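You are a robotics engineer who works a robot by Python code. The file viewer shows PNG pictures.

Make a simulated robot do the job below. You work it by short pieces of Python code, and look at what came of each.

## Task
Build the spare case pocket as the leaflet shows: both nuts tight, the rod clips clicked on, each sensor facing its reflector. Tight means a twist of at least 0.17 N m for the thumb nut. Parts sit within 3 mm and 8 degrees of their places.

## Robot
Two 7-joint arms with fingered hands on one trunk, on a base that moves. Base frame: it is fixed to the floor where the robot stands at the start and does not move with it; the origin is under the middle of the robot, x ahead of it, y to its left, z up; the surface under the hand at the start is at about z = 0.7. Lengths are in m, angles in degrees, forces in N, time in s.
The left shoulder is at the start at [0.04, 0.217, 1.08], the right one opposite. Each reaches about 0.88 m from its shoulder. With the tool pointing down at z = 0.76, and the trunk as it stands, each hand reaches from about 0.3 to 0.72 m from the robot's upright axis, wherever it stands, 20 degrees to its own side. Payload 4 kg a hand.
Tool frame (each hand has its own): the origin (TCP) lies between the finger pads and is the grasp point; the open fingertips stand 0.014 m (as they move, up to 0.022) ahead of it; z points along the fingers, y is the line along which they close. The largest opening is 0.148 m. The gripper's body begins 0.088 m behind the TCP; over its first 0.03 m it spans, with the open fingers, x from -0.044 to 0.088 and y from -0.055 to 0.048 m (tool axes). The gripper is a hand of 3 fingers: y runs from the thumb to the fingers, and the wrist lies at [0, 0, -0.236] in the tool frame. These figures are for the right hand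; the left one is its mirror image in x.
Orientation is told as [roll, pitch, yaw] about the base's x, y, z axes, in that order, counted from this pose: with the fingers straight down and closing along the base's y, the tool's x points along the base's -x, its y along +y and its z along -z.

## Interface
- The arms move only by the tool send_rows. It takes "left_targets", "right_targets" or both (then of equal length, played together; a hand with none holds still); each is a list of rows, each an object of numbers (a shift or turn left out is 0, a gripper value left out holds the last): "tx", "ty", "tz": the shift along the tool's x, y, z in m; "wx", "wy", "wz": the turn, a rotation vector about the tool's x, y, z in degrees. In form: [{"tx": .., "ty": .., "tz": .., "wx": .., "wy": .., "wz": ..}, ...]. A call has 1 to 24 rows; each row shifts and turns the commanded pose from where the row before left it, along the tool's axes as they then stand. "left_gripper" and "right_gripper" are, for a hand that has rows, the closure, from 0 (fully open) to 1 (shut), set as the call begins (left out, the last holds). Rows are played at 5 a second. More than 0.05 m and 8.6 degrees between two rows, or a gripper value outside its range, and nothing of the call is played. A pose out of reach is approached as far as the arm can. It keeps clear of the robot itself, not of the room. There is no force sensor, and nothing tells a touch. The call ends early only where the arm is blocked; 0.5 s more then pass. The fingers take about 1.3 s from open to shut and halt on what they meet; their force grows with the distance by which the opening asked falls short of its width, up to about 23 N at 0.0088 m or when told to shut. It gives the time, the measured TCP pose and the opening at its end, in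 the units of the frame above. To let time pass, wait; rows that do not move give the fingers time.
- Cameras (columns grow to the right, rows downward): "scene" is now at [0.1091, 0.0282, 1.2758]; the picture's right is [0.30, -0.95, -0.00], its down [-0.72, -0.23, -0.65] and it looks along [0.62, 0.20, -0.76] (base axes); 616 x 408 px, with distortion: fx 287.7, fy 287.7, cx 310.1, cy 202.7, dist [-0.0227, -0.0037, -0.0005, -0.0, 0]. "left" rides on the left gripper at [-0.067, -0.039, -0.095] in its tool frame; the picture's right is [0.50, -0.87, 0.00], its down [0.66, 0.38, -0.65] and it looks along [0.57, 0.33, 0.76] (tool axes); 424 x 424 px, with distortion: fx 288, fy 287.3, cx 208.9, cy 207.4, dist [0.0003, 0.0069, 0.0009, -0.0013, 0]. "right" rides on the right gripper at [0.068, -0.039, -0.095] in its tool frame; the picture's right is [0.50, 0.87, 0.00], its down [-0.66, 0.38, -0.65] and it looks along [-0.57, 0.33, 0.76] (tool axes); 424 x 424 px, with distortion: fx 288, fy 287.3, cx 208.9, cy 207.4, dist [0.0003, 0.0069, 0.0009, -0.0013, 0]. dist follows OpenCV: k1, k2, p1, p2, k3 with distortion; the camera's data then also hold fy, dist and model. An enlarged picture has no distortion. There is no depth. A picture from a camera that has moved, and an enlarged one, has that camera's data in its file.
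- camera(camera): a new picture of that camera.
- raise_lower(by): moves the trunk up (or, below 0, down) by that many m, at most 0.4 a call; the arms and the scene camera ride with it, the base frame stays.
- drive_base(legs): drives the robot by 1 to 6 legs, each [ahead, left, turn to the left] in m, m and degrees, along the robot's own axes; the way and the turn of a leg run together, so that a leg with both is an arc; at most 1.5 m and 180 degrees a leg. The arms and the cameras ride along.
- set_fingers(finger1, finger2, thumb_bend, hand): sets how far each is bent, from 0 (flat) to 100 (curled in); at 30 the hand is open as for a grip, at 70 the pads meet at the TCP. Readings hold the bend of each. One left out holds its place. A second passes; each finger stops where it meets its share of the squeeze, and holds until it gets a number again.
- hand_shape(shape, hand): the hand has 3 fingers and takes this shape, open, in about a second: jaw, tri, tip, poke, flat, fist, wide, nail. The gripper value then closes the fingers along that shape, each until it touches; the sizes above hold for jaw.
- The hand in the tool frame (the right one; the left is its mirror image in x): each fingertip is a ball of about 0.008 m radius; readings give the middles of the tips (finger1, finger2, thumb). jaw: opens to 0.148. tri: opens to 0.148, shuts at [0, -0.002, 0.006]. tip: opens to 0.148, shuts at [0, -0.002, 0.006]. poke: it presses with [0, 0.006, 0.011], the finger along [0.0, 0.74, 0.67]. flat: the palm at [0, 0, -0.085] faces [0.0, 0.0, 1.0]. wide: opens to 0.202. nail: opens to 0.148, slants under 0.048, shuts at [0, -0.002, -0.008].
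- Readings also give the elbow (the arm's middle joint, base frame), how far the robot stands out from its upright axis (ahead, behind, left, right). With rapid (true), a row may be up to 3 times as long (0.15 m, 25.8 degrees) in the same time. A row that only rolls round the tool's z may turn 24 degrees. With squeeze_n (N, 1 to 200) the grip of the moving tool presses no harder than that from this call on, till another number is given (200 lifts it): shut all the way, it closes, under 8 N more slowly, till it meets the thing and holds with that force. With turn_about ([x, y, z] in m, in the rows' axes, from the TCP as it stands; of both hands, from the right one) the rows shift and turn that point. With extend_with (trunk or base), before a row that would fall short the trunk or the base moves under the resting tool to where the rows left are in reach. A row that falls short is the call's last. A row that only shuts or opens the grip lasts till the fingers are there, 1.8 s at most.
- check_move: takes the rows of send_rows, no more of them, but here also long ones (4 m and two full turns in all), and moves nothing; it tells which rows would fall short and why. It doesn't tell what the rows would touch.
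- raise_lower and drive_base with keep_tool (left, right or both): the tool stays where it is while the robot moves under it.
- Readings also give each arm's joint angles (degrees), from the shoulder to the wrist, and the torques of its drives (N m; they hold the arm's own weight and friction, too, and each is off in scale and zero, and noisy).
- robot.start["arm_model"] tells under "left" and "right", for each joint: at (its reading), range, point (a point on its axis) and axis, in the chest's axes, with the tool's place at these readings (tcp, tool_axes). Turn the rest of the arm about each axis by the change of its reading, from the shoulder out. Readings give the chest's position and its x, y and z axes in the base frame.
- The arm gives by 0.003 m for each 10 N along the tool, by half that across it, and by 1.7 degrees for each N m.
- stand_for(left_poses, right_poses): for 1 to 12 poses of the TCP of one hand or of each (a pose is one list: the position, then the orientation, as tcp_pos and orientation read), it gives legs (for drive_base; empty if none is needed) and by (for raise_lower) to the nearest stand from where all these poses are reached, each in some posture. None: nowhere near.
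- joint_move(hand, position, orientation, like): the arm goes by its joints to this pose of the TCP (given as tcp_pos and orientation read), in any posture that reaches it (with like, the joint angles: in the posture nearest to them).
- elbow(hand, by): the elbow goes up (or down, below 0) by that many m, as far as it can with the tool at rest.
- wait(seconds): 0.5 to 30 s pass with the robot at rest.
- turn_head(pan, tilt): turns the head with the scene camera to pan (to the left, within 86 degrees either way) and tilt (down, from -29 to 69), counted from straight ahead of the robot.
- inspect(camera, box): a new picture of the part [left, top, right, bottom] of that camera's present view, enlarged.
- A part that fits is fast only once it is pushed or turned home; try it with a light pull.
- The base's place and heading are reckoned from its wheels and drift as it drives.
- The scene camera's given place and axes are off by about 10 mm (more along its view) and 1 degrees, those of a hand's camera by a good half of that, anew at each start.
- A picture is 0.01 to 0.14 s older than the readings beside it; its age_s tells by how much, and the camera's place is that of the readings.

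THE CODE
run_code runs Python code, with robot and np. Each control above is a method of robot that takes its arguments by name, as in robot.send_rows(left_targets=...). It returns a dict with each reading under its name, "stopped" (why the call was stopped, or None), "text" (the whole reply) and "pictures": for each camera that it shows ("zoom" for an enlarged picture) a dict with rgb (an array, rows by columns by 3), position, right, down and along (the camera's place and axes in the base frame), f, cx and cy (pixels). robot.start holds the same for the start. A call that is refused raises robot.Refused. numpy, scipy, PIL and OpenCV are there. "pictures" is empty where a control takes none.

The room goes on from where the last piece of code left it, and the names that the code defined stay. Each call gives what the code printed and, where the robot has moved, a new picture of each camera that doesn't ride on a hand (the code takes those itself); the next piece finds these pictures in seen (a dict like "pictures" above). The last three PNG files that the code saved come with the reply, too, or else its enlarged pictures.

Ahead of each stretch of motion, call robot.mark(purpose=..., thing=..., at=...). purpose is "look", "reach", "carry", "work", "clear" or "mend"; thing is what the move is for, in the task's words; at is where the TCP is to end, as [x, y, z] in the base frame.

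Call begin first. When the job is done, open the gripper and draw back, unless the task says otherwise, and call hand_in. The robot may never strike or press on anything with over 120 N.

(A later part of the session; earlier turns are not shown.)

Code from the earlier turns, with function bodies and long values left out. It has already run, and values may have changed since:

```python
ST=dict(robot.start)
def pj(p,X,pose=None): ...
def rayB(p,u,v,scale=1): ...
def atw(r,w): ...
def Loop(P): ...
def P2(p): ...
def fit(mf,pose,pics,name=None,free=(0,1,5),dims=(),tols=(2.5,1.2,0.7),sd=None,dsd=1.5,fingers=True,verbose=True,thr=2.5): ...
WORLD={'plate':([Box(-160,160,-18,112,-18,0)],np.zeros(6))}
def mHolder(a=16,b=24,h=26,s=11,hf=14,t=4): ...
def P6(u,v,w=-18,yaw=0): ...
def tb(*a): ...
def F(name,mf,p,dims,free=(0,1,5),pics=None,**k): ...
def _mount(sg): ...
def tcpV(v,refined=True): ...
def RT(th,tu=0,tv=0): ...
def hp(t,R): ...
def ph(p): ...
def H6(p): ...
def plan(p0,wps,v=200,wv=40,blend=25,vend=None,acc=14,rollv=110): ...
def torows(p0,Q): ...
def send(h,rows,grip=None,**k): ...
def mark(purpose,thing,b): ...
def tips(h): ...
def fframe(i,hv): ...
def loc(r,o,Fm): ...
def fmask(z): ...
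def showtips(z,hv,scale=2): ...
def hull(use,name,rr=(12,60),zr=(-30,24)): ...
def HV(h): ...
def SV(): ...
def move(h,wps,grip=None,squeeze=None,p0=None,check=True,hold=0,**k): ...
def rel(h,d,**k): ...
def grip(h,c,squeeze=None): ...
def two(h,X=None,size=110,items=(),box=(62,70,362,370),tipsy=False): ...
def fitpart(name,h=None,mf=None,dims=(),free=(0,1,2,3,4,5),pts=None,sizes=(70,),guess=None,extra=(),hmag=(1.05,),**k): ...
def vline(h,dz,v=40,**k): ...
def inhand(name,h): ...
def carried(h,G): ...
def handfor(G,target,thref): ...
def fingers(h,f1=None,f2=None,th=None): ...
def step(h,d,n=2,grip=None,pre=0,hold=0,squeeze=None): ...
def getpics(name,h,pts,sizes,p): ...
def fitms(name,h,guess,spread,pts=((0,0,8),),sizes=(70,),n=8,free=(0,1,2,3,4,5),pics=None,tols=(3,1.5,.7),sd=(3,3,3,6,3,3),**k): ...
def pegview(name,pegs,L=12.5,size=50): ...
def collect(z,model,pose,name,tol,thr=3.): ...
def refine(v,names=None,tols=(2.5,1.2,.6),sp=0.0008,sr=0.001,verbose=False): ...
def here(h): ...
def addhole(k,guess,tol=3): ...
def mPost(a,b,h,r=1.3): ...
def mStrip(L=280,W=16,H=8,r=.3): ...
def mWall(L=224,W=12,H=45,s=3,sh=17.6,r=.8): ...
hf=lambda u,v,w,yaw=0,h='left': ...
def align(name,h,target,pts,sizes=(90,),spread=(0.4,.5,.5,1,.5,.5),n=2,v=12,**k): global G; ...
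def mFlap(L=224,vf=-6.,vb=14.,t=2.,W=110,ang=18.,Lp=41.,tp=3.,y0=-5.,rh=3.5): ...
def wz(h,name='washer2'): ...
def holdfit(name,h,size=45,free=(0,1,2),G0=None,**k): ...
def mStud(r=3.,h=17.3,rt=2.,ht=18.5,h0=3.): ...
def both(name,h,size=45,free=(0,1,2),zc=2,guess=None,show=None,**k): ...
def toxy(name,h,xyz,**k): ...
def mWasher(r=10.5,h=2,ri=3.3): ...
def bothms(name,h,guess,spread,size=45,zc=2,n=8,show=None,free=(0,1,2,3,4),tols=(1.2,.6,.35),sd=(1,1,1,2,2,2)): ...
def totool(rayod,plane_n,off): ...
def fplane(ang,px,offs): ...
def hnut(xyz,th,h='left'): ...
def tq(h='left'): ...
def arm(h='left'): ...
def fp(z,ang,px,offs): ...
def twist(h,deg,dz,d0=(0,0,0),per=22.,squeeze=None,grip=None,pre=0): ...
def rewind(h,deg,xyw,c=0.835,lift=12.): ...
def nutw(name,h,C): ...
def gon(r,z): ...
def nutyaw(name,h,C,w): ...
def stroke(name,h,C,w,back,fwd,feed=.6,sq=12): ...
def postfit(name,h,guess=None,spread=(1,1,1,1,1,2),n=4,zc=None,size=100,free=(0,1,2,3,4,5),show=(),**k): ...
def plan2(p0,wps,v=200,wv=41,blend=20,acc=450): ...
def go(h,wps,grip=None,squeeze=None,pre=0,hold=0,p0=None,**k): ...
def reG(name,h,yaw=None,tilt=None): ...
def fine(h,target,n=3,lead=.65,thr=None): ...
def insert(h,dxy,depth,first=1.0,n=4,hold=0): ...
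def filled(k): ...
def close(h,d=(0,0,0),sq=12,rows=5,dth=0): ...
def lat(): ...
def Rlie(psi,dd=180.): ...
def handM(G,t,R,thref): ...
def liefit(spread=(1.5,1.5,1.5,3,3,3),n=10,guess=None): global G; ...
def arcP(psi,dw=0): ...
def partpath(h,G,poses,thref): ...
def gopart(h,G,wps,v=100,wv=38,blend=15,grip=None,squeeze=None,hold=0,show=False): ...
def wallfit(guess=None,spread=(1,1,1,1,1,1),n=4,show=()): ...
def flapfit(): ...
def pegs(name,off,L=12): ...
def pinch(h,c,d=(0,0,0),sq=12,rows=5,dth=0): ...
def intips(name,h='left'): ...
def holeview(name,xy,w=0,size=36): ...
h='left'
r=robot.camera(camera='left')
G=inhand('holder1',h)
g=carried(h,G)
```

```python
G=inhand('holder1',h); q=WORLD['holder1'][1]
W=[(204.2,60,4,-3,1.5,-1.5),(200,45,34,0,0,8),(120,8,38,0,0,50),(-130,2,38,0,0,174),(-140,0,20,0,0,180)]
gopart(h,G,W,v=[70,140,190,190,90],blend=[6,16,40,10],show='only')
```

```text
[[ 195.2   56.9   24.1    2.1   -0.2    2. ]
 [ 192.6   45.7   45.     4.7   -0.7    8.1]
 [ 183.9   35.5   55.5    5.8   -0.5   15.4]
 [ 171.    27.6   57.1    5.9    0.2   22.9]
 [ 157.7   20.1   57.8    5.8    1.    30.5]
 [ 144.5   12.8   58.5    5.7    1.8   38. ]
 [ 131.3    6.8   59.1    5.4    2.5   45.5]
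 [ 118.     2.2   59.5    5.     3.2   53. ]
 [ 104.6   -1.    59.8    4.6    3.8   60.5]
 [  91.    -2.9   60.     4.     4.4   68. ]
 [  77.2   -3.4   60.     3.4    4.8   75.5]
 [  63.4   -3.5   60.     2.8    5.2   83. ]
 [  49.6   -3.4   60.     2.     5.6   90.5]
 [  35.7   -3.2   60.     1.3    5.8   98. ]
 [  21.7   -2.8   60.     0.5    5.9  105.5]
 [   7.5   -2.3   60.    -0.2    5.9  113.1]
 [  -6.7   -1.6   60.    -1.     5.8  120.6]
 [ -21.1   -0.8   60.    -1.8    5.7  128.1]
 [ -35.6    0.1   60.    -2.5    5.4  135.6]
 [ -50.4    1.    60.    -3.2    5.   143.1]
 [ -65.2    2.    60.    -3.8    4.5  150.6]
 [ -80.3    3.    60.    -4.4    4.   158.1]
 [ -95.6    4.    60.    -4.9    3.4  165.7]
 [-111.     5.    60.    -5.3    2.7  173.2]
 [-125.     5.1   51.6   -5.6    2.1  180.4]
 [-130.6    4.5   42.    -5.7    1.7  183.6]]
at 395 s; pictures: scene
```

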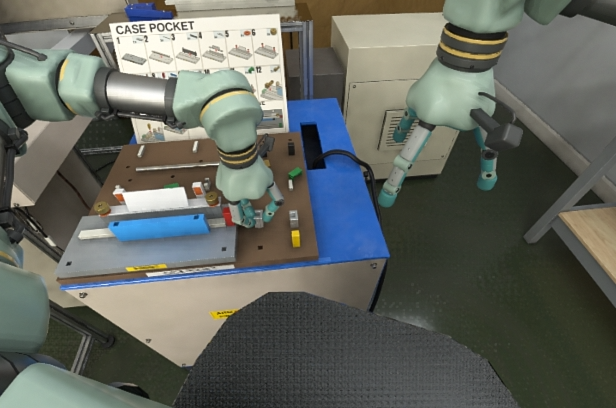

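```python
gopart(h,G,W,v=[55,140,190,190,90],blend=[5,16,40,10])
g=carried(h,G); print(g,tips(h).tolist())
q=postfit('holder1',h,guess=g,spread=(1,1.5,1.5,3,3,3),size=70,n=14)
intips('holder1')
```

```text
left 26 rows, at [-130.71    5.54   43.72   -5.96    1.72  183.5 ] err [-0.14  0.99  1.69 -0.3  -0.02 -0.09] width 16.9 t 401.5 j [113.8, 105.2, -104.1, 122.2, -138.1, 134.9, 86.1] elbow [-282. -199.  227.] tq [1.97, -6.48, 6.65, 0.28, -0.03, 0.1, -0.01] None
[-140.1352    0.8896   21.7058   -0.298    -0.0303  179.9137] [[-7.5, 4.5, 4.3], [5.3, 4.6, 4.3], [0.0, -22.599999999999998, 5.8]]
scores [628, 611, 610, 608, 607, 600, 596, 596, 591, 589, 582, 580, 579, 575]
holder1 pose [-139.83    1.84   19.91   -0.02    0.35  179.71]  sd [0.07 0.08 0.18 0.18 0.17 0.2 ] n 130 med 0.09
tips in part frame [[-13.8, 3.9, 20.2], [-13.1, -8.8, 18.9], [13.7, -1.7, 18.8]]
at 401 s; pictures: scene, a.png
```

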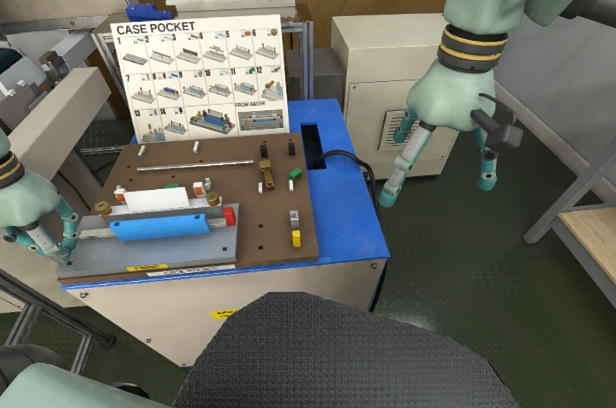

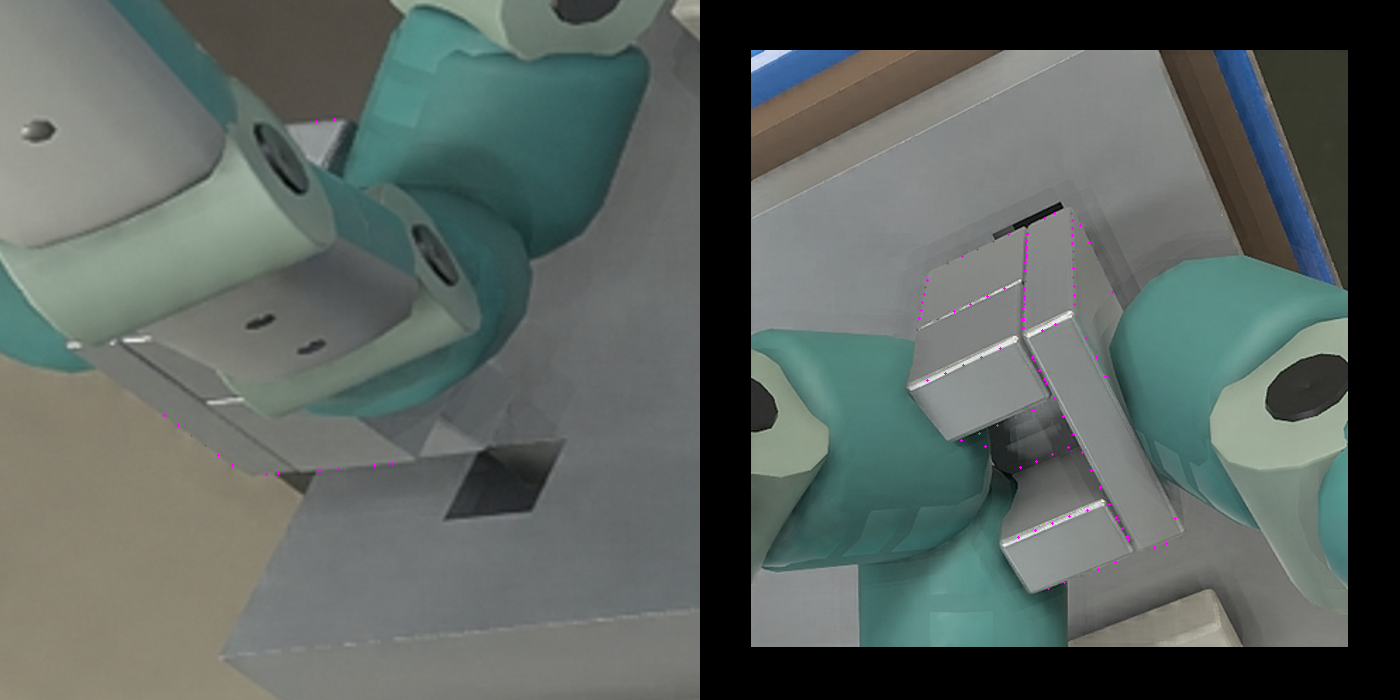

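```python
holeview('holder1',(-140,0),0,size=44)
sv=SV(); 
s=robot.camera(camera='scene')['pictures']['scene']
for uv in [(35,207),(0,208),(97,80)]:
    r=rayB(s,*uv); print(uv,[atw(r,w).round(0).tolist() for w in (50,100,150,190)])
```

```text
peg tip [-139.91    1.83    7.91]
Traceback (most recent call last):
  File "code217", line 5, in <module>
    r=rayB(s,*uv); print(uv,[atw(r,w).round(0).tolist() for w in (50,100,150,190)])
KeyError: 'view'
at 401 s; pictures: b.png
```

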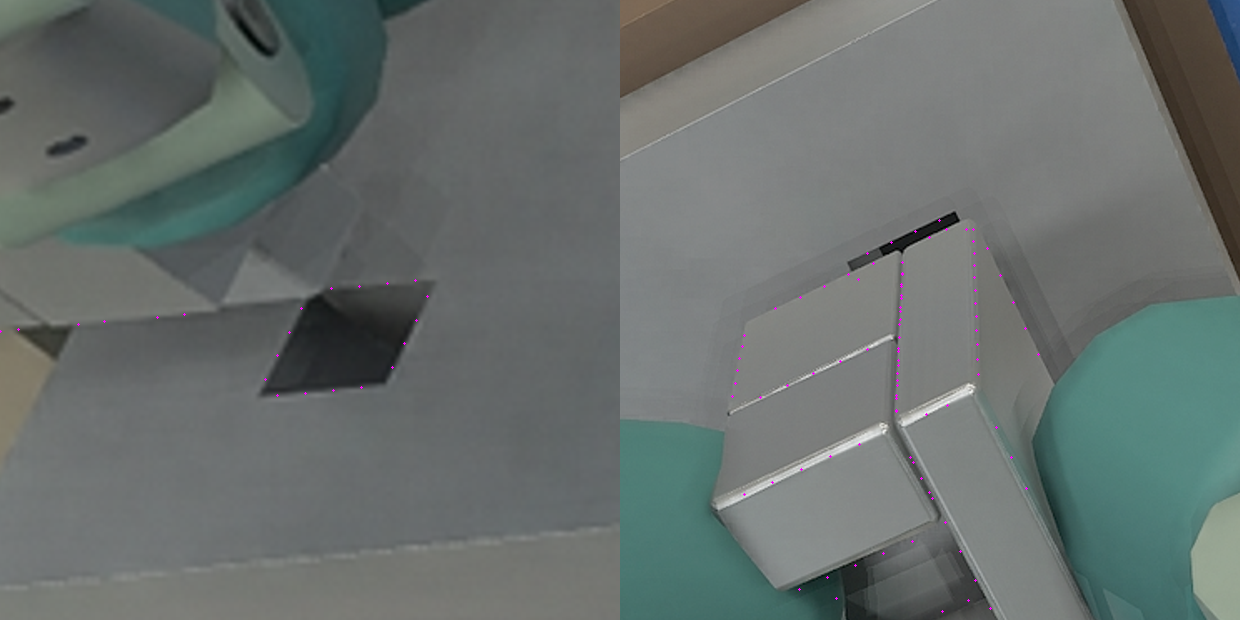

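```python
import cv2
from PIL import Image, ImageDraw
def multi(view,X,size,n=4):
    zs=[view.span(X,size) for _ in range(n)]
    z=zs[0]; z=dict(z); z['rgb']=np.mean([q['rgb'].astype(float) for q in zs],0).astype(np.uint8); return z
def enh(z,lo=None,hi=None,sc=2,pts=(),lines=()):
    I=z['rgb'].astype(float)
    if lo is None: lo,hi=np.percentile(I,3),np.percentile(I,97)
    I=np.clip((I-lo)/(hi-lo)*255,0,255).astype(np.uint8)
    im=Image.fromarray(I).resize((int(I.shape[1]*sc),int(I.shape[0]*sc)),Image.BICUBIC); d=ImageDraw.Draw(im)
    for X in pts:
        u,v=(np.array(pj(z,np.array([X],float))).reshape(-1)[:2]+.5)*sc
        d.ellipse([u-2,v-2,u+2,v+2],outline=(255,0,255))
    return im
def corners(pose,box):
    t,R=P2(pose); x0,x1,y0,y1,z0,z1=box
    return [t+R@np.array([x,y,z]) for x in (x0,x1) for y in (y0,y1) for z in (z0,z1)]
q=WORLD['holder1'][1]
zs=multi(sv,np.array([-140,0,12.]),40)
print(zs['rgb'].shape, [k for k in zs])
print(pj(zs,np.array([[-140,0,12.]])))
pts=corners(q,(-4,4,-4,4,-12,0))+corners(q,(-8,8,-12,12,0,0))+corners(P6(-140,0,0),(-4.3,4.3,-4.3,4.3,0,0))
enh(zs,70,135,2,pts).save('a.png')
```

```text
(411, 616, 3) ['position', 'right', 'down', 'along', 'f', 'cx', 'cy', 'age_s', 'rgb', 'cam', 'view']
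[[314.8365 202.3803]]
at 401 s; pictures: a.png
```

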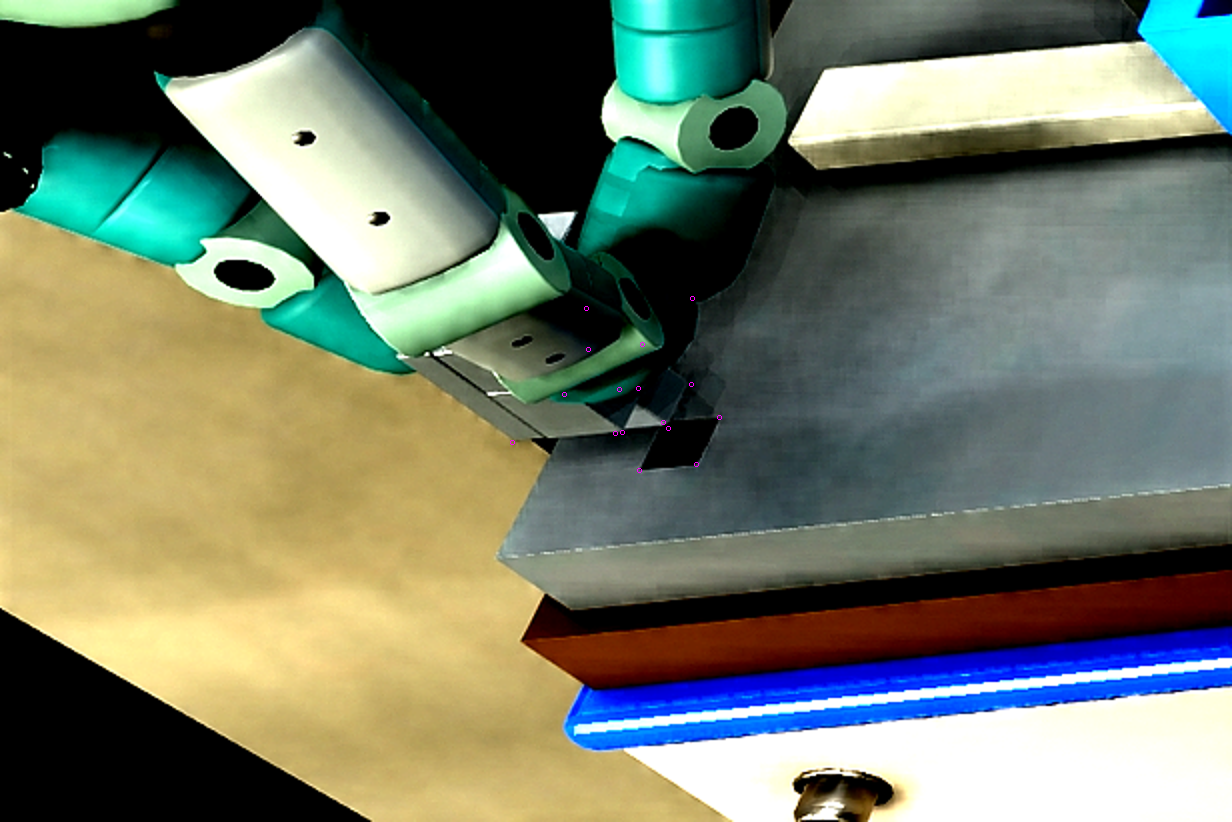

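```python
def enh(z,X,size,lo=None,hi=None,n=800,pts=(),grid=False):
    X=np.array(X,float); c=pj(z,X[None])[0]
    sc=np.linalg.norm(pj(z,X[None]+np.array([[0,0,0.]]))[0]-c)
    s=max(np.linalg.norm(pj(z,X[None]+d[None])[0]-c) for d in np.eye(3))*size
    k=n/s; M=np.array([[k,0,n/2-k*c[0]],[0,k,n/2-k*c[1]]])
    I=cv2.warpAffine(z['rgb'].astype(np.float32),M,(n,n),flags=cv2.INTER_CUBIC)
    if lo is None: lo,hi=np.percentile(I,2),np.percentile(I,98)
    I=np.clip((I-lo)/(hi-lo)*255,0,255).astype(np.uint8)
    im=Image.fromarray(I); d=ImageDraw.Draw(im)
    for P in pts:
        u,v=M@np.r_[pj(z,np.array([P],float))[0],1]
        d.ellipse([u-3,v-3,u+3,v+3],outline=(255,0,255))
    im.M=M; im.z=z
    return im
def epx(im,u,v):
    p=np.linalg.solve(im.M[:,:2],np.array([u,v])-im.M[:,2]); return p
def eray(im,u,v):
    p=epx(im,u,v); return rayB(im.z,p[0],p[1])
def side(ims,name='a.png'):
    Wd=sum(i.size[0] for i in ims); o=Image.new('RGB',(Wd,max(i.size[1] for i in ims))); x=0
    for i in ims: o.paste(i,(x,0)); x+=i.size[0]
    o.save(name)
e1=enh(zs,(-142,0,12),36,60,150,n=750,pts=pts)
zh=multi(HV(h),np.array([-140,0,30.]),50)
pts2=corners(q,(-8,8,-12,12,0,26))+corners(P6(-140,0,0),(-4.3,4.3,-4.3,4.3,0,0))
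e2=enh(zh,(-140,0,30),46,n=750,pts=pts2)
side([e1,e2])
```

```text
at 401 s; pictures: a.png
```

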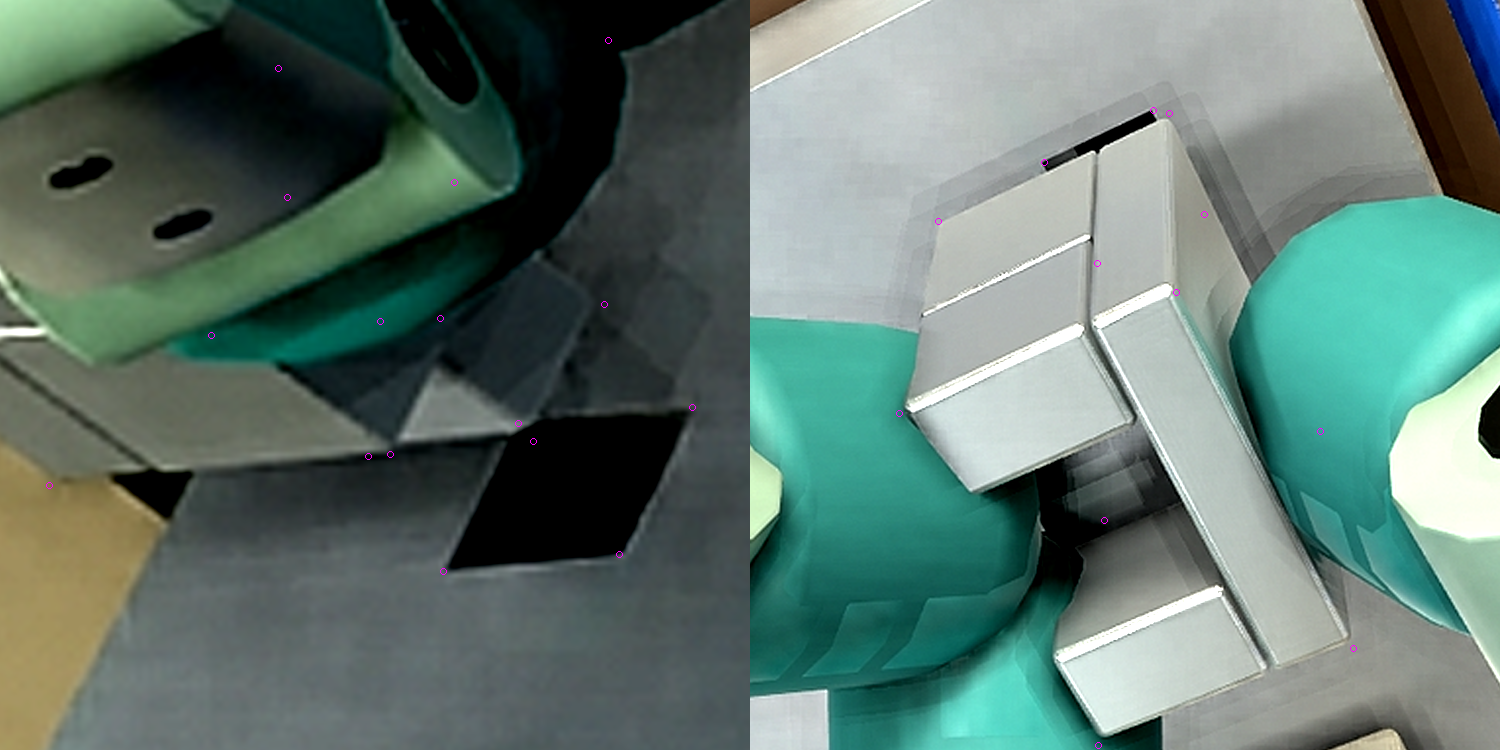

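```python
q=np.array([-139.9,1.7,20.2,0,0.3,179.7]); WORLD['holder1']=(WORLD['holder1'][0],q)
G=inhand('holder1',h)
fine(h,(-140,0,14.8,0,0,180),n=2)
g=carried(h,G); print(g,tips(h).tolist())
def look2(name,pose,hole,boxes,X1,X2,s1=36,s2=46,lo=60,hi=150,hw=4.3):
    global e1,e2
    hc=corners(P6(*hole),(-hw,hw,-hw,hw,0,0))
    pts=sum([corners(pose,b) for b in boxes],[])+hc
    zs=multi(SV(),np.array(X1,float),40); zh=multi(HV(h),np.array(X2,float),s2+6)
    e1=enh(zs,X1,s1,lo,hi,n=750,pts=pts); e2=enh(zh,X2,s2,n=750,pts=pts); side([e1,e2])
look2('holder1',g,(-140,0,0),[(-4,4,-4,4,-12,-12),(-8,8,-12,12,0,26)],(-142,0,8),(-140,0,24))
```

```text
fine [-0.24 -1.65 -5.35 -0.01 -0.33  0.28] err [ 0.57 -0.45 -0.7  -0.02  0.4   0.  ] chest [0.1241, -0.2122, 0.9981] tq [3.02, -7.39, 6.61, -0.15, 0.12, 0.12, -0.01]
[-139.5934   -0.4564   14.1613   -0.0161    0.3965  179.9839] [[-7.5, 4.5, 4.3], [5.3, 4.6, 4.3], [0.0, -22.599999999999998, 5.8]]
at 402 s; pictures: scene, a.png
```

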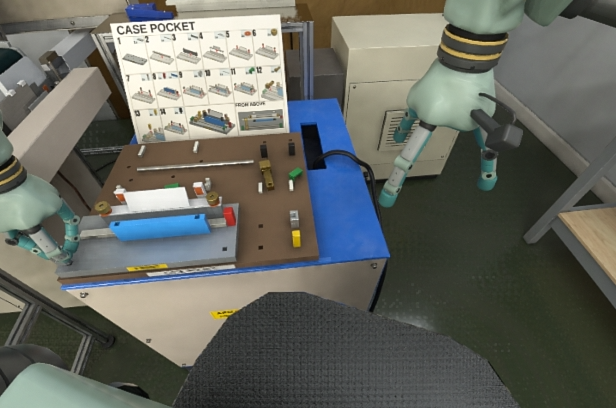

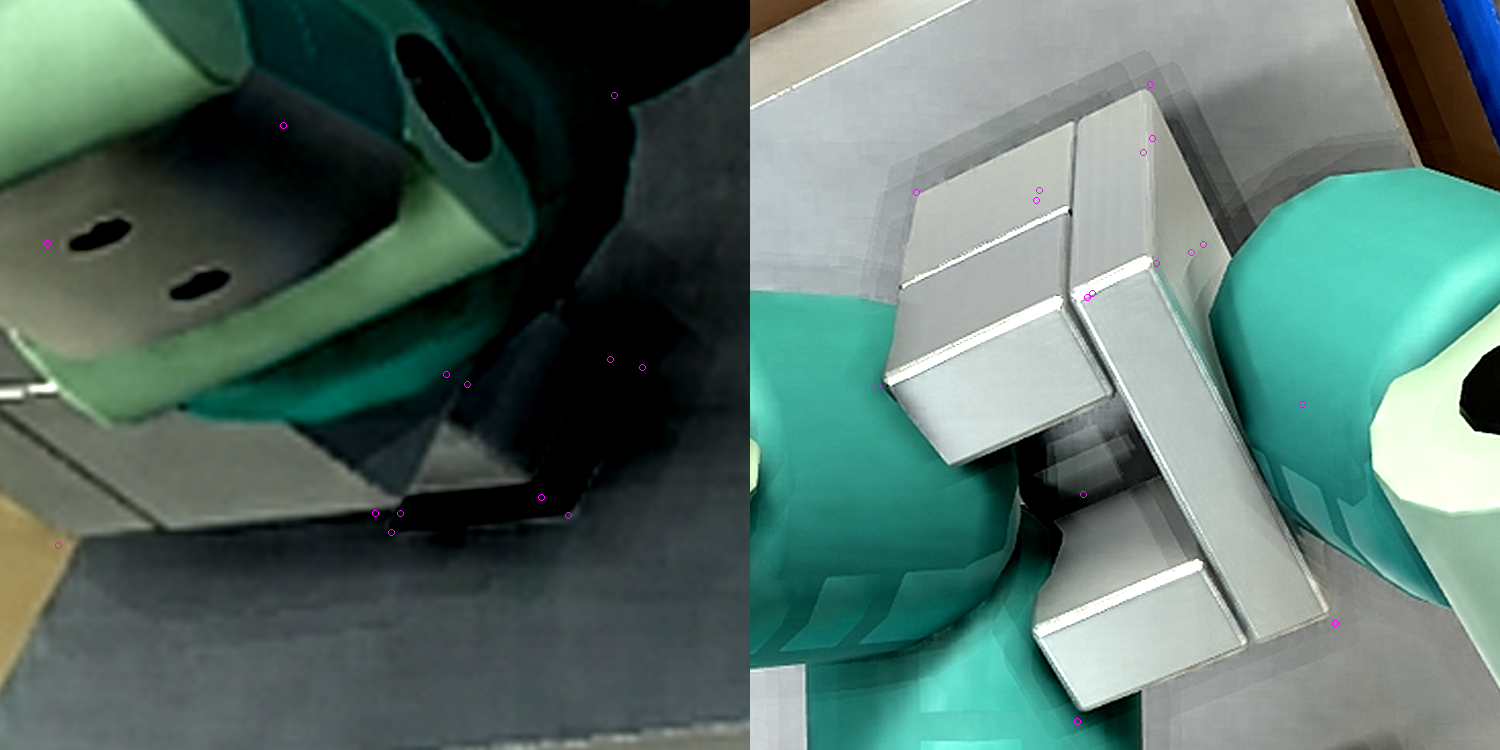

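```python
def edgeoff(z,A,B,nrm,n=25,rng=1.5,sign=0):
    # offset (mm, along nrm in the board frame) of the strongest edge near the 3D segment A-B
    A=np.array(A,float);B=np.array(B,float);nrm=np.array(nrm,float)
    I=cv2.GaussianBlur(z['rgb'].astype(np.float32),(0,0),0.7)
    s=np.arange(-rng,rng+1e-6,0.05); pr=[]
    for t in np.linspace(0,1,n):
        uv=pj(z,(A+(B-A)*t)[None]+s[:,None]*nrm[None]).astype(np.float32)
        if uv.min()<2 or uv[:,0].max()>I.shape[1]-3 or uv[:,1].max()>I.shape[0]-3: continue
        pr.append(cv2.remap(I,uv[None,:,0],uv[None,:,1],cv2.INTER_CUBIC)[0])
    if not pr: return None
    pr=np.mean(pr,0); g=np.gradient(pr,axis=0)
    gm=np.linalg.norm(g,axis=1) if sign==0 else sign*g.sum(1)
    j=np.argmax(gm); return round(float(s[j]),2),round(float(gm[j]),2),len(pr)
for z in (zh,e2.z):
    print(edgeoff(z,(-150,-18,0),(-125,-18,0),(0,1,0),sign=-1),edgeoff(z,(-150,-18,0),(-125,-18,0),(0,1,0),sign=1),edgeoff(z,(-160,-14,0),(-160,2,0),(1,0,0)))
for z in (zs,e1.z):
    print('scene',edgeoff(z,(-150,-18,0),(-125,-18,0),(0,1,0),sign=-1),edgeoff(z,(-160,-16,0),(-160,-2,0),(1,0,0)),edgeoff(z,(-143,-4.3,0),(-137,-4.3,0),(0,1,0),sign=-1,rng=1),edgeoff(z,(-135.7,-3.5,0),(-135.7,3,0),(1,0,0),sign=1,rng=1))
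for z,pose in ((zs,np.array([-139.9,1.7,20.2,0,0.3,179.7])),(e1.z,g)):
    t,R=P2(pose); L=lambda *x:t+R@np.array(x,float)
    print('body',edgeoff(z,L(-6,12,0),L(6,12,0),(0,1,0),sign=1),'peg',edgeoff(z,L(-3,4,-12),L(2,4,-12),(0,1,0),sign=1),edgeoff(z,L(-4,3,-12),L(-4,-3,-12),(1,0,0),sign=-1),'left',edgeoff(z,L(8,12,2),L(8,12,18),(1,0,0),sign=-1))
side([enh(zs,(-140,0,8),28,20,130,n=750),enh(e1.z,(-140,0,8),28,20,130,n=750)])
```

```text
(0.05, 17.46, 61) (-0.2, 14.34, 61) (-0.35, 21.32, 61)
(0.0, 16.81, 61) (-0.2, 11.02, 61) (-0.15, 22.46, 61)
scene (0.35, 3.11, 61) (0.1, 1.27, 61) (0.1, 13.02, 41) (0.05, 12.23, 41)
scene (0.45, 3.89, 61) (-0.15, 2.06, 61) (0.25, 9.91, 41) (-0.1, 7.27, 41)
body (0.2, 6.74, 61) peg (0.6, 8.71, 61) (-0.15, 2.63, 61) left (0.55, 1.67, 61)
body (0.4, 7.21, 61) peg (0.8, 13.88, 61) (-0.6, 7.05, 61) left (0.45, 1.8, 61)
at 402 s; pictures: a.png
```

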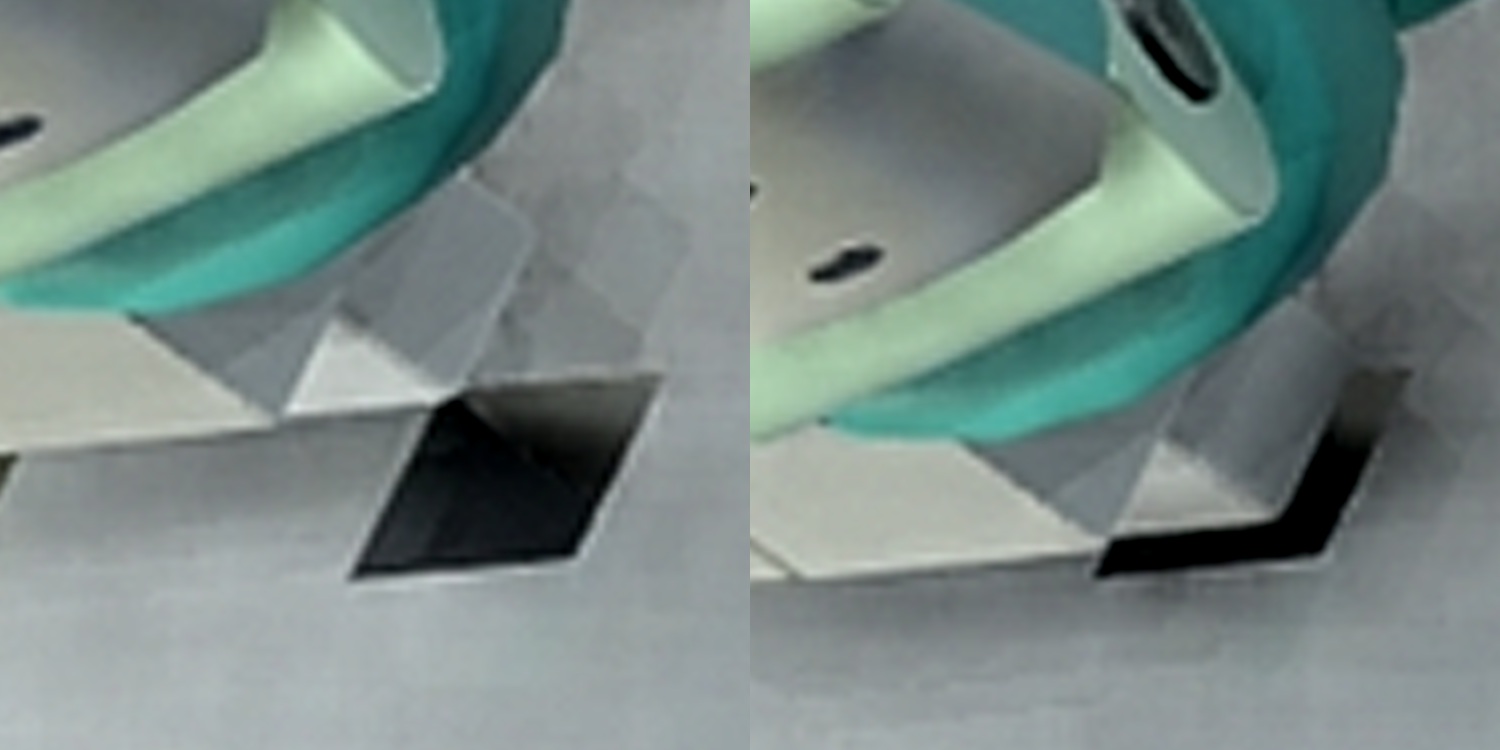

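```python
insert(h,(-0.3,0.45),6.5,first=0.8,n=4)
g=carried(h,G); print(g)
look2('holder1',g,(-140,0,0),[(-4,4,-4,4,-12,-12),(-8,8,-12,12,0,26)],(-142,0,8),(-140,0,20),lo=20,hi=140)
```

```text
insert moved [-0.71  0.58 -5.41 -0.08 -0.09  0.2 ] of (-0.3, 0.45) 6.5 tips [[-7.5, 4.5, 4.3], [5.3, 4.6, 4.3], [0.0, -22.6, 5.8]] chest [0.1241, -0.2122, 0.9981] tq [2.64, -6.89, 6.6, 0.07, 0.06, 0.1, 0.01] None
[-140.2604    0.0619    8.741    -0.0908    0.3287 -179.8086]
at 404 s; pictures: scene, a.png
```

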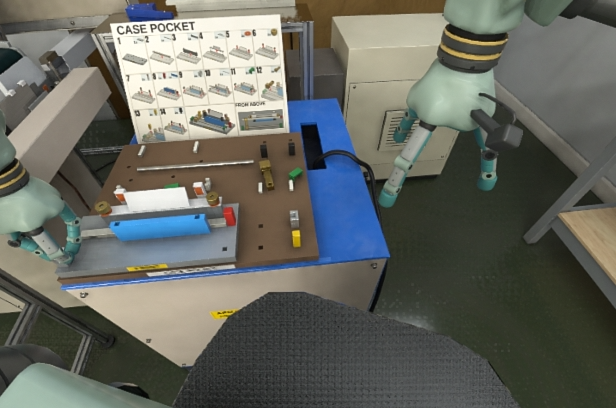

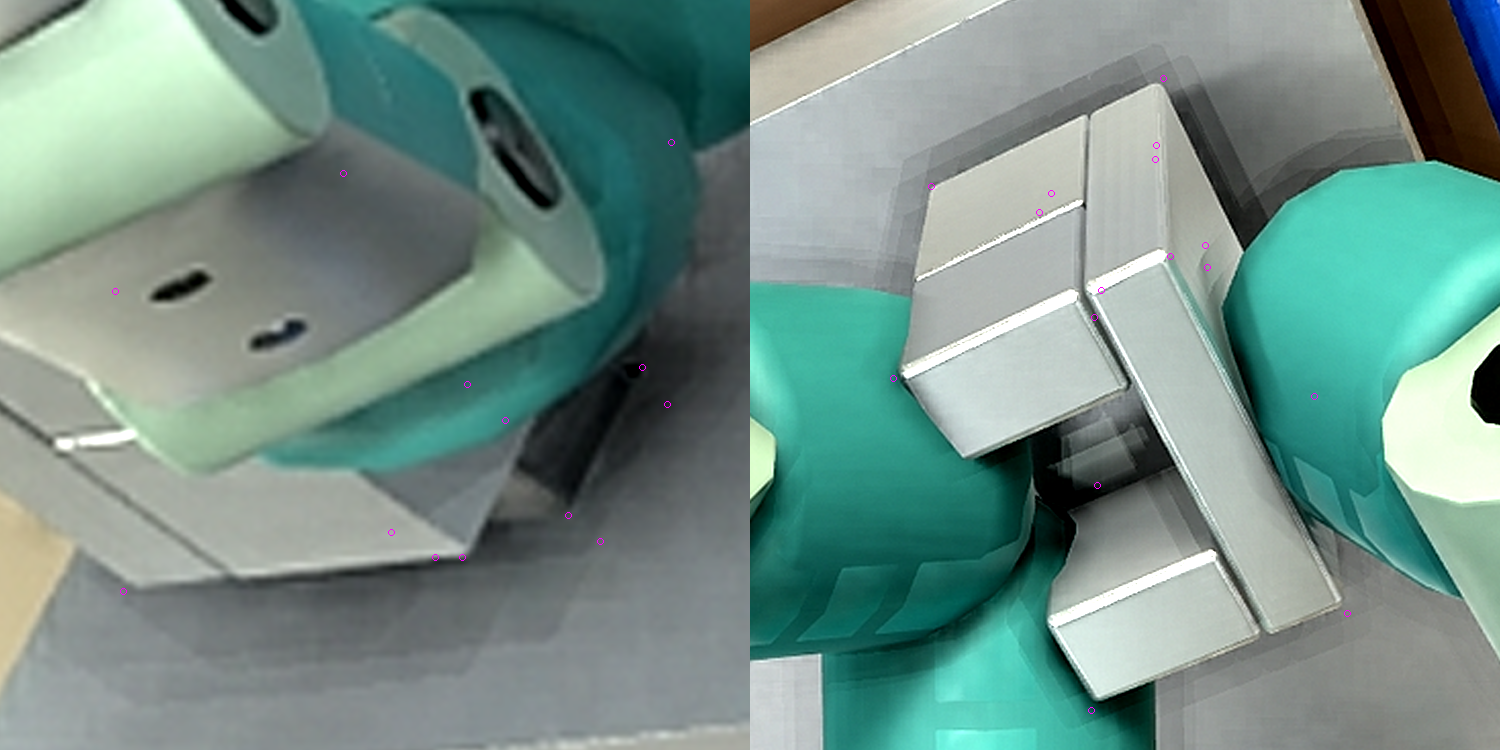

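```python
step(h,(0.15,-0.05,-8.8),n=3)
g=carried(h,G); print(g,tips(h).tolist()); tq()
if g[2]<0.9:
    mark('clear','rod holder',(-128,4,70))
    grip(h,0.68)
    q=postfit('holder1',h,guess=(-140,0,0,0,0,180),spread=(.5,.5,1,1,1,2),size=70,n=8)
```

```text
left step [ 0.15 -0.05 -8.8   0.    0.    0.  ] at [-130.95    4.29   23.46   -5.96    1.7   184.  ] moved [ 0.14  0.28 -8.8   0.11  0.    0.01] width 16.9 t 405.0
[-140.1204    0.3825   -0.0607    0.0145    0.3331 -179.8021] [[-7.5, 4.5, 4.3], [5.3, 4.6, 4.3], [0.0, -22.599999999999998, 5.8]]
left grip 0.68 at [-130.95    4.28   23.33   -5.96    1.69  184.01] width 47.8 tips [[-26.7, 16.0, 6.5], [27.3, 16.0, 5.5], [0.4, -31.8, 6.5]] t 406.1
scores [921, 921, 920, 920, 918, 914, 914, 913]
holder1 pose [-139.78   -0.11    0.45   -0.67    0.02  182.1 ]  sd [0.04 0.07 0.07 0.17 0.11 0.12] n 190 med 0.08
at 406 s; pictures: scene, a.png
```

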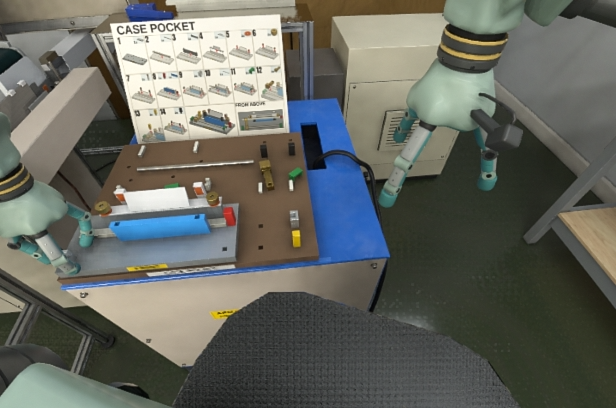

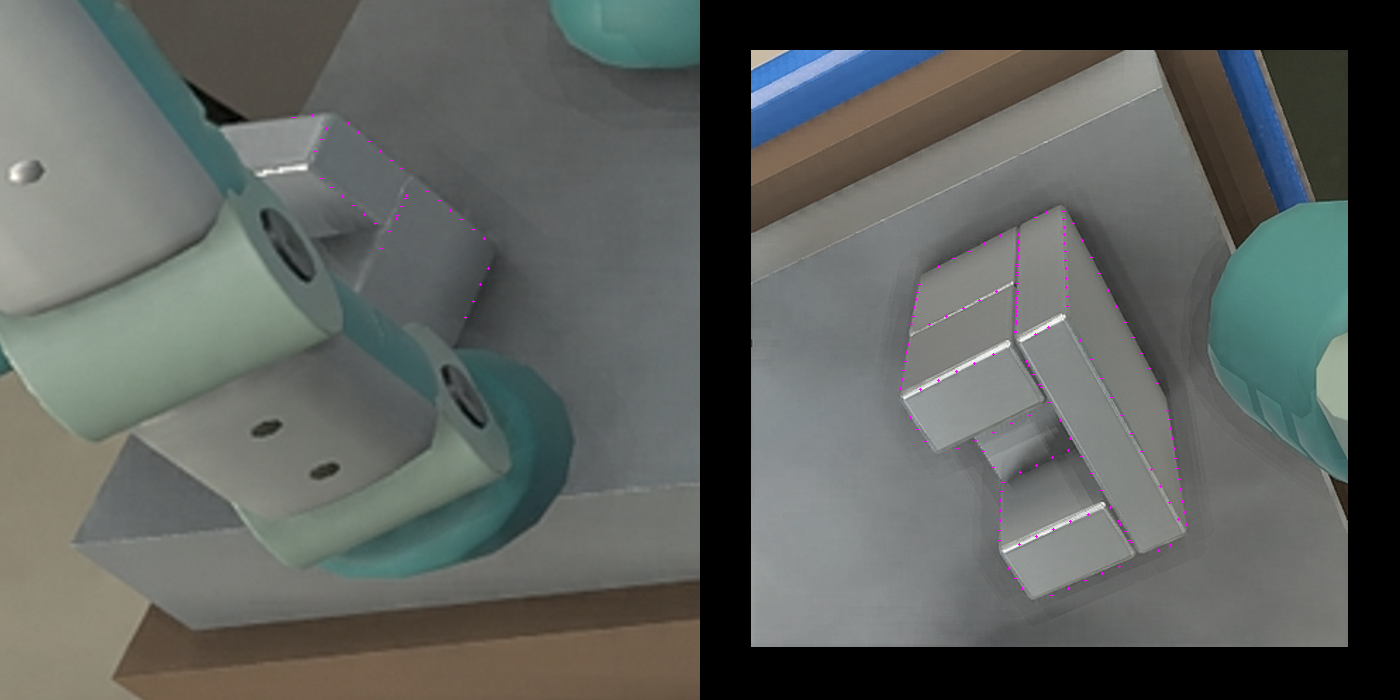

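```python
filled('sFL'); WORLD['holder1']=(WORLD['holder1'][0],P6(-139.9,0,0,182))
p=here(h)
mark('reach','rod holder',(283.2,59.3,6))
go(h,[(p[0]+2,p[1],68,-2,0.5,183),(170,0,70,0,0,180),(283.2,59.3,52,0,0,180),(283.2,59.3,6.5,0,0,180)],v=[130,240,200,90],blend=[18,40,14])
q=postfit('holder2',h,spread=(.5,.5,0,0,0,1),free=(0,1,5),size=80)
```

```text
left 15 rows, at [283.44  57.67   8.14  -0.14   0.01 179.58] err [ 0.24 -1.63  1.64 -0.14  0.01 -0.42] width 47.6 t 409.5 j [100.3, 37.8, -107.4, 114.0, -114.2, 91.3, 161.8] elbow [ 12.  65. 310.] tq [15.78, -1.0, 6.95, 0.08, -0.08, 0.06, -0.01] None
scores [1278, 1259, 1256, 1231]
holder2 pose [273.93  59.24 -18.     0.     0.    -1.85]  sd [0.02 0.03 0.11] n 393 med 0.18
at 410 s; pictures: scene, a.png
```

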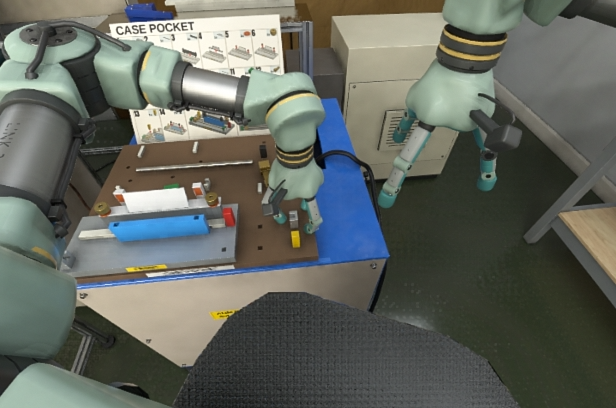

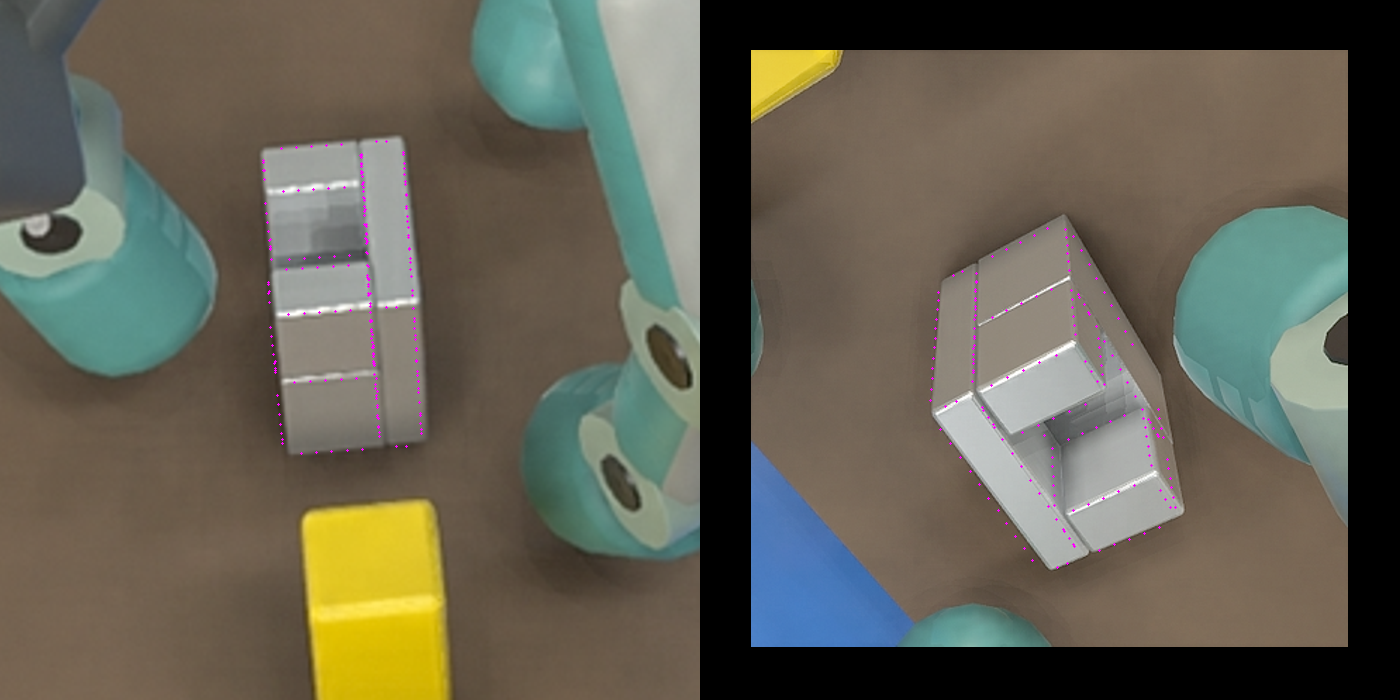

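```python
X=np.array([274.2,59.3,-4.])
zs=SV().span(X,80); zh=HV(h).span(X,80)
for z,fr in ((zs,(0,1,5)),(zh,(0,1,5)),(zh,(0,1,2,5))):
    r=fit(WORLD['holder2'][0],P6(274.2,59.3,-18,0),[z],name='holder2',free=fr)
print(here(h))
```

```text
holder2 pose [274.21  59.27 -18.     0.     0.     0.17]  sd [0.02 0.05 0.13] n 232 med 0.19
holder2 pose [273.24  58.93 -18.     0.     0.    -0.36]  sd [0.02 0.03 0.14] n 179 med 0.09
holder2 pose [273.13  58.7  -17.58   0.     0.    -0.36]  sd [0.05 0.1  0.17 0.14] n 179 med 0.07
[283.4368  57.674    8.1393  -0.1373   0.0136 179.5767]
at 410 s; pictures: 5159_zoom.png, 5161_zoom.png
```

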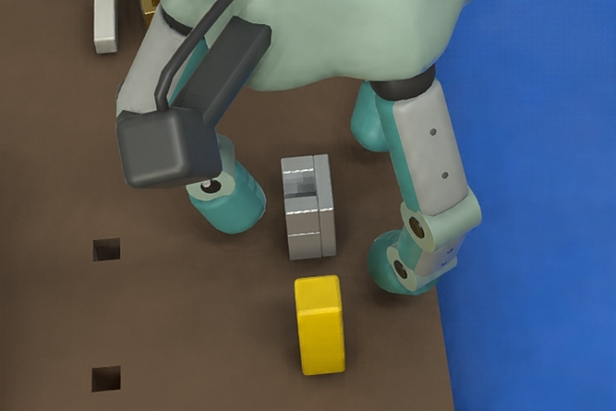

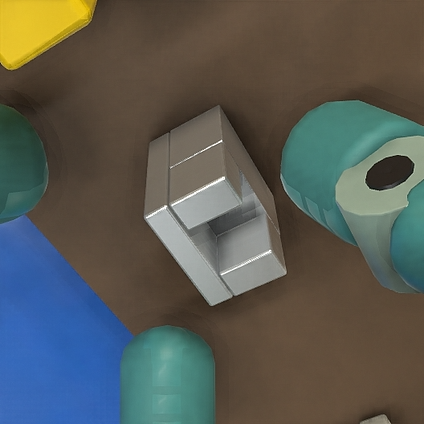

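```python
close(h,d=(-1.2,1.2,-2.0),sq=11,rows=8)
q=postfit('holder2',h,guess=(274,59.2,-18,0,0,0),spread=(.5,.5,.5,1.5,1.5,2),size=70,n=8)
intips('holder2')
```

```text
closed at [282.37  59.     7.14   0.01  -0.03 179.65] width 17.7 tips [[-6.4, 3.9, 3.2], [6.2, 4.1, 2.4], [-0.3, -17.2, 3.9]] t 411.7
scores [860, 827, 826, 822, 817, 701, 405, 341]
holder2 pose [273.46  59.17 -17.31  -0.89  -3.88   0.03]  sd [0.07 0.09 0.11 0.2  0.16 0.18] n 194 med 0.11
tips in part frame [[14.2, -6.9, 20.2], [14.5, 5.7, 21.2], [-6.9, -0.7, 21.0]]
at 412 s; pictures: scene, a.png
```

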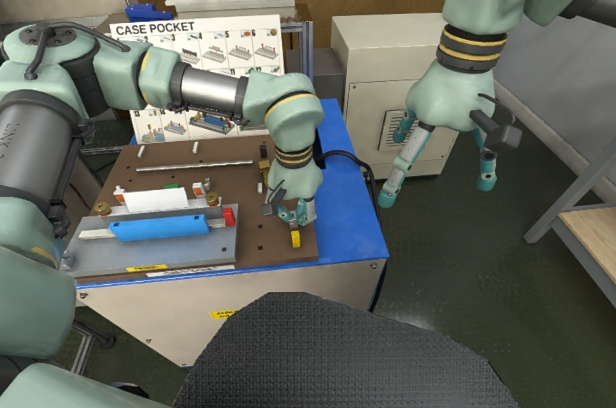

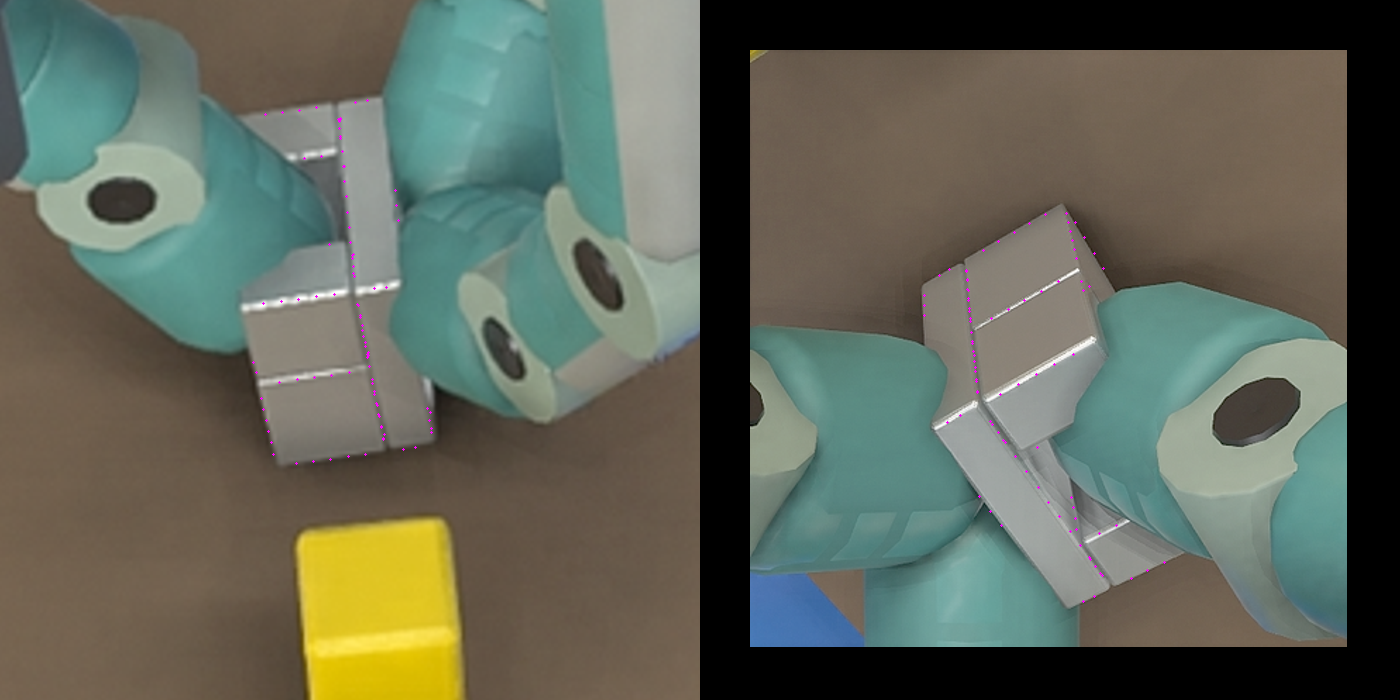

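```python
G=inhand('holder2',h); q=WORLD['holder2'][1]
mark('carry','rod holder',(149,0,25))
W=[(273.7,59.2,-2,-0.5,-2.5,0),(262,55,22,0,0,0),(150,4,28,0,0,0),(140,0,18.5,0,0,0)]
gopart(h,G,W,v=[60,130,190,80],blend=[5,14,8])
g=carried(h,G); print(g,tips(h).tolist())
q=postfit('holder2',h,guess=g,spread=(1,1,1.5,3,3,3),size=70,n=14)
intips('holder2')
```

```text
left 7 rows, at [151.01  -0.51  40.58   0.86   3.4  179.52] err [ 0.48  0.05 -1.71 -0.05 -0.45 -0.09] width 16.9 t 413.5 j [110.8, 56.9, -112.0, 137.8, -116.3, 99.0, 162.1] elbow [-107.   21.  329.] tq [11.41, -3.51, 5.9, -0.3, -0.09, 0.19, -0.01] None
[140.6661   0.0442  16.7099  -0.0547  -0.4497  -0.0876] [[-6.4, 3.9, 3.2], [6.2, 4.1000000000000005, 2.4], [-0.3, -17.2, 3.9]]
scores [827, 819, 817, 813, 807, 806, 805, 802, 801, 801, 797, 793, 786, 471]
holder2 pose [141.13  -0.5   17.33   0.65  -3.46  -1.41]  sd [0.07 0.07 0.08 0.18 0.15 0.19] n 190 med 0.13
tips in part frame [[14.8, -5.8, 19.0], [14.9, 6.8, 19.8], [-6.3, -0.0, 20.8]]
at 414 s; pictures: scene, a.png
```

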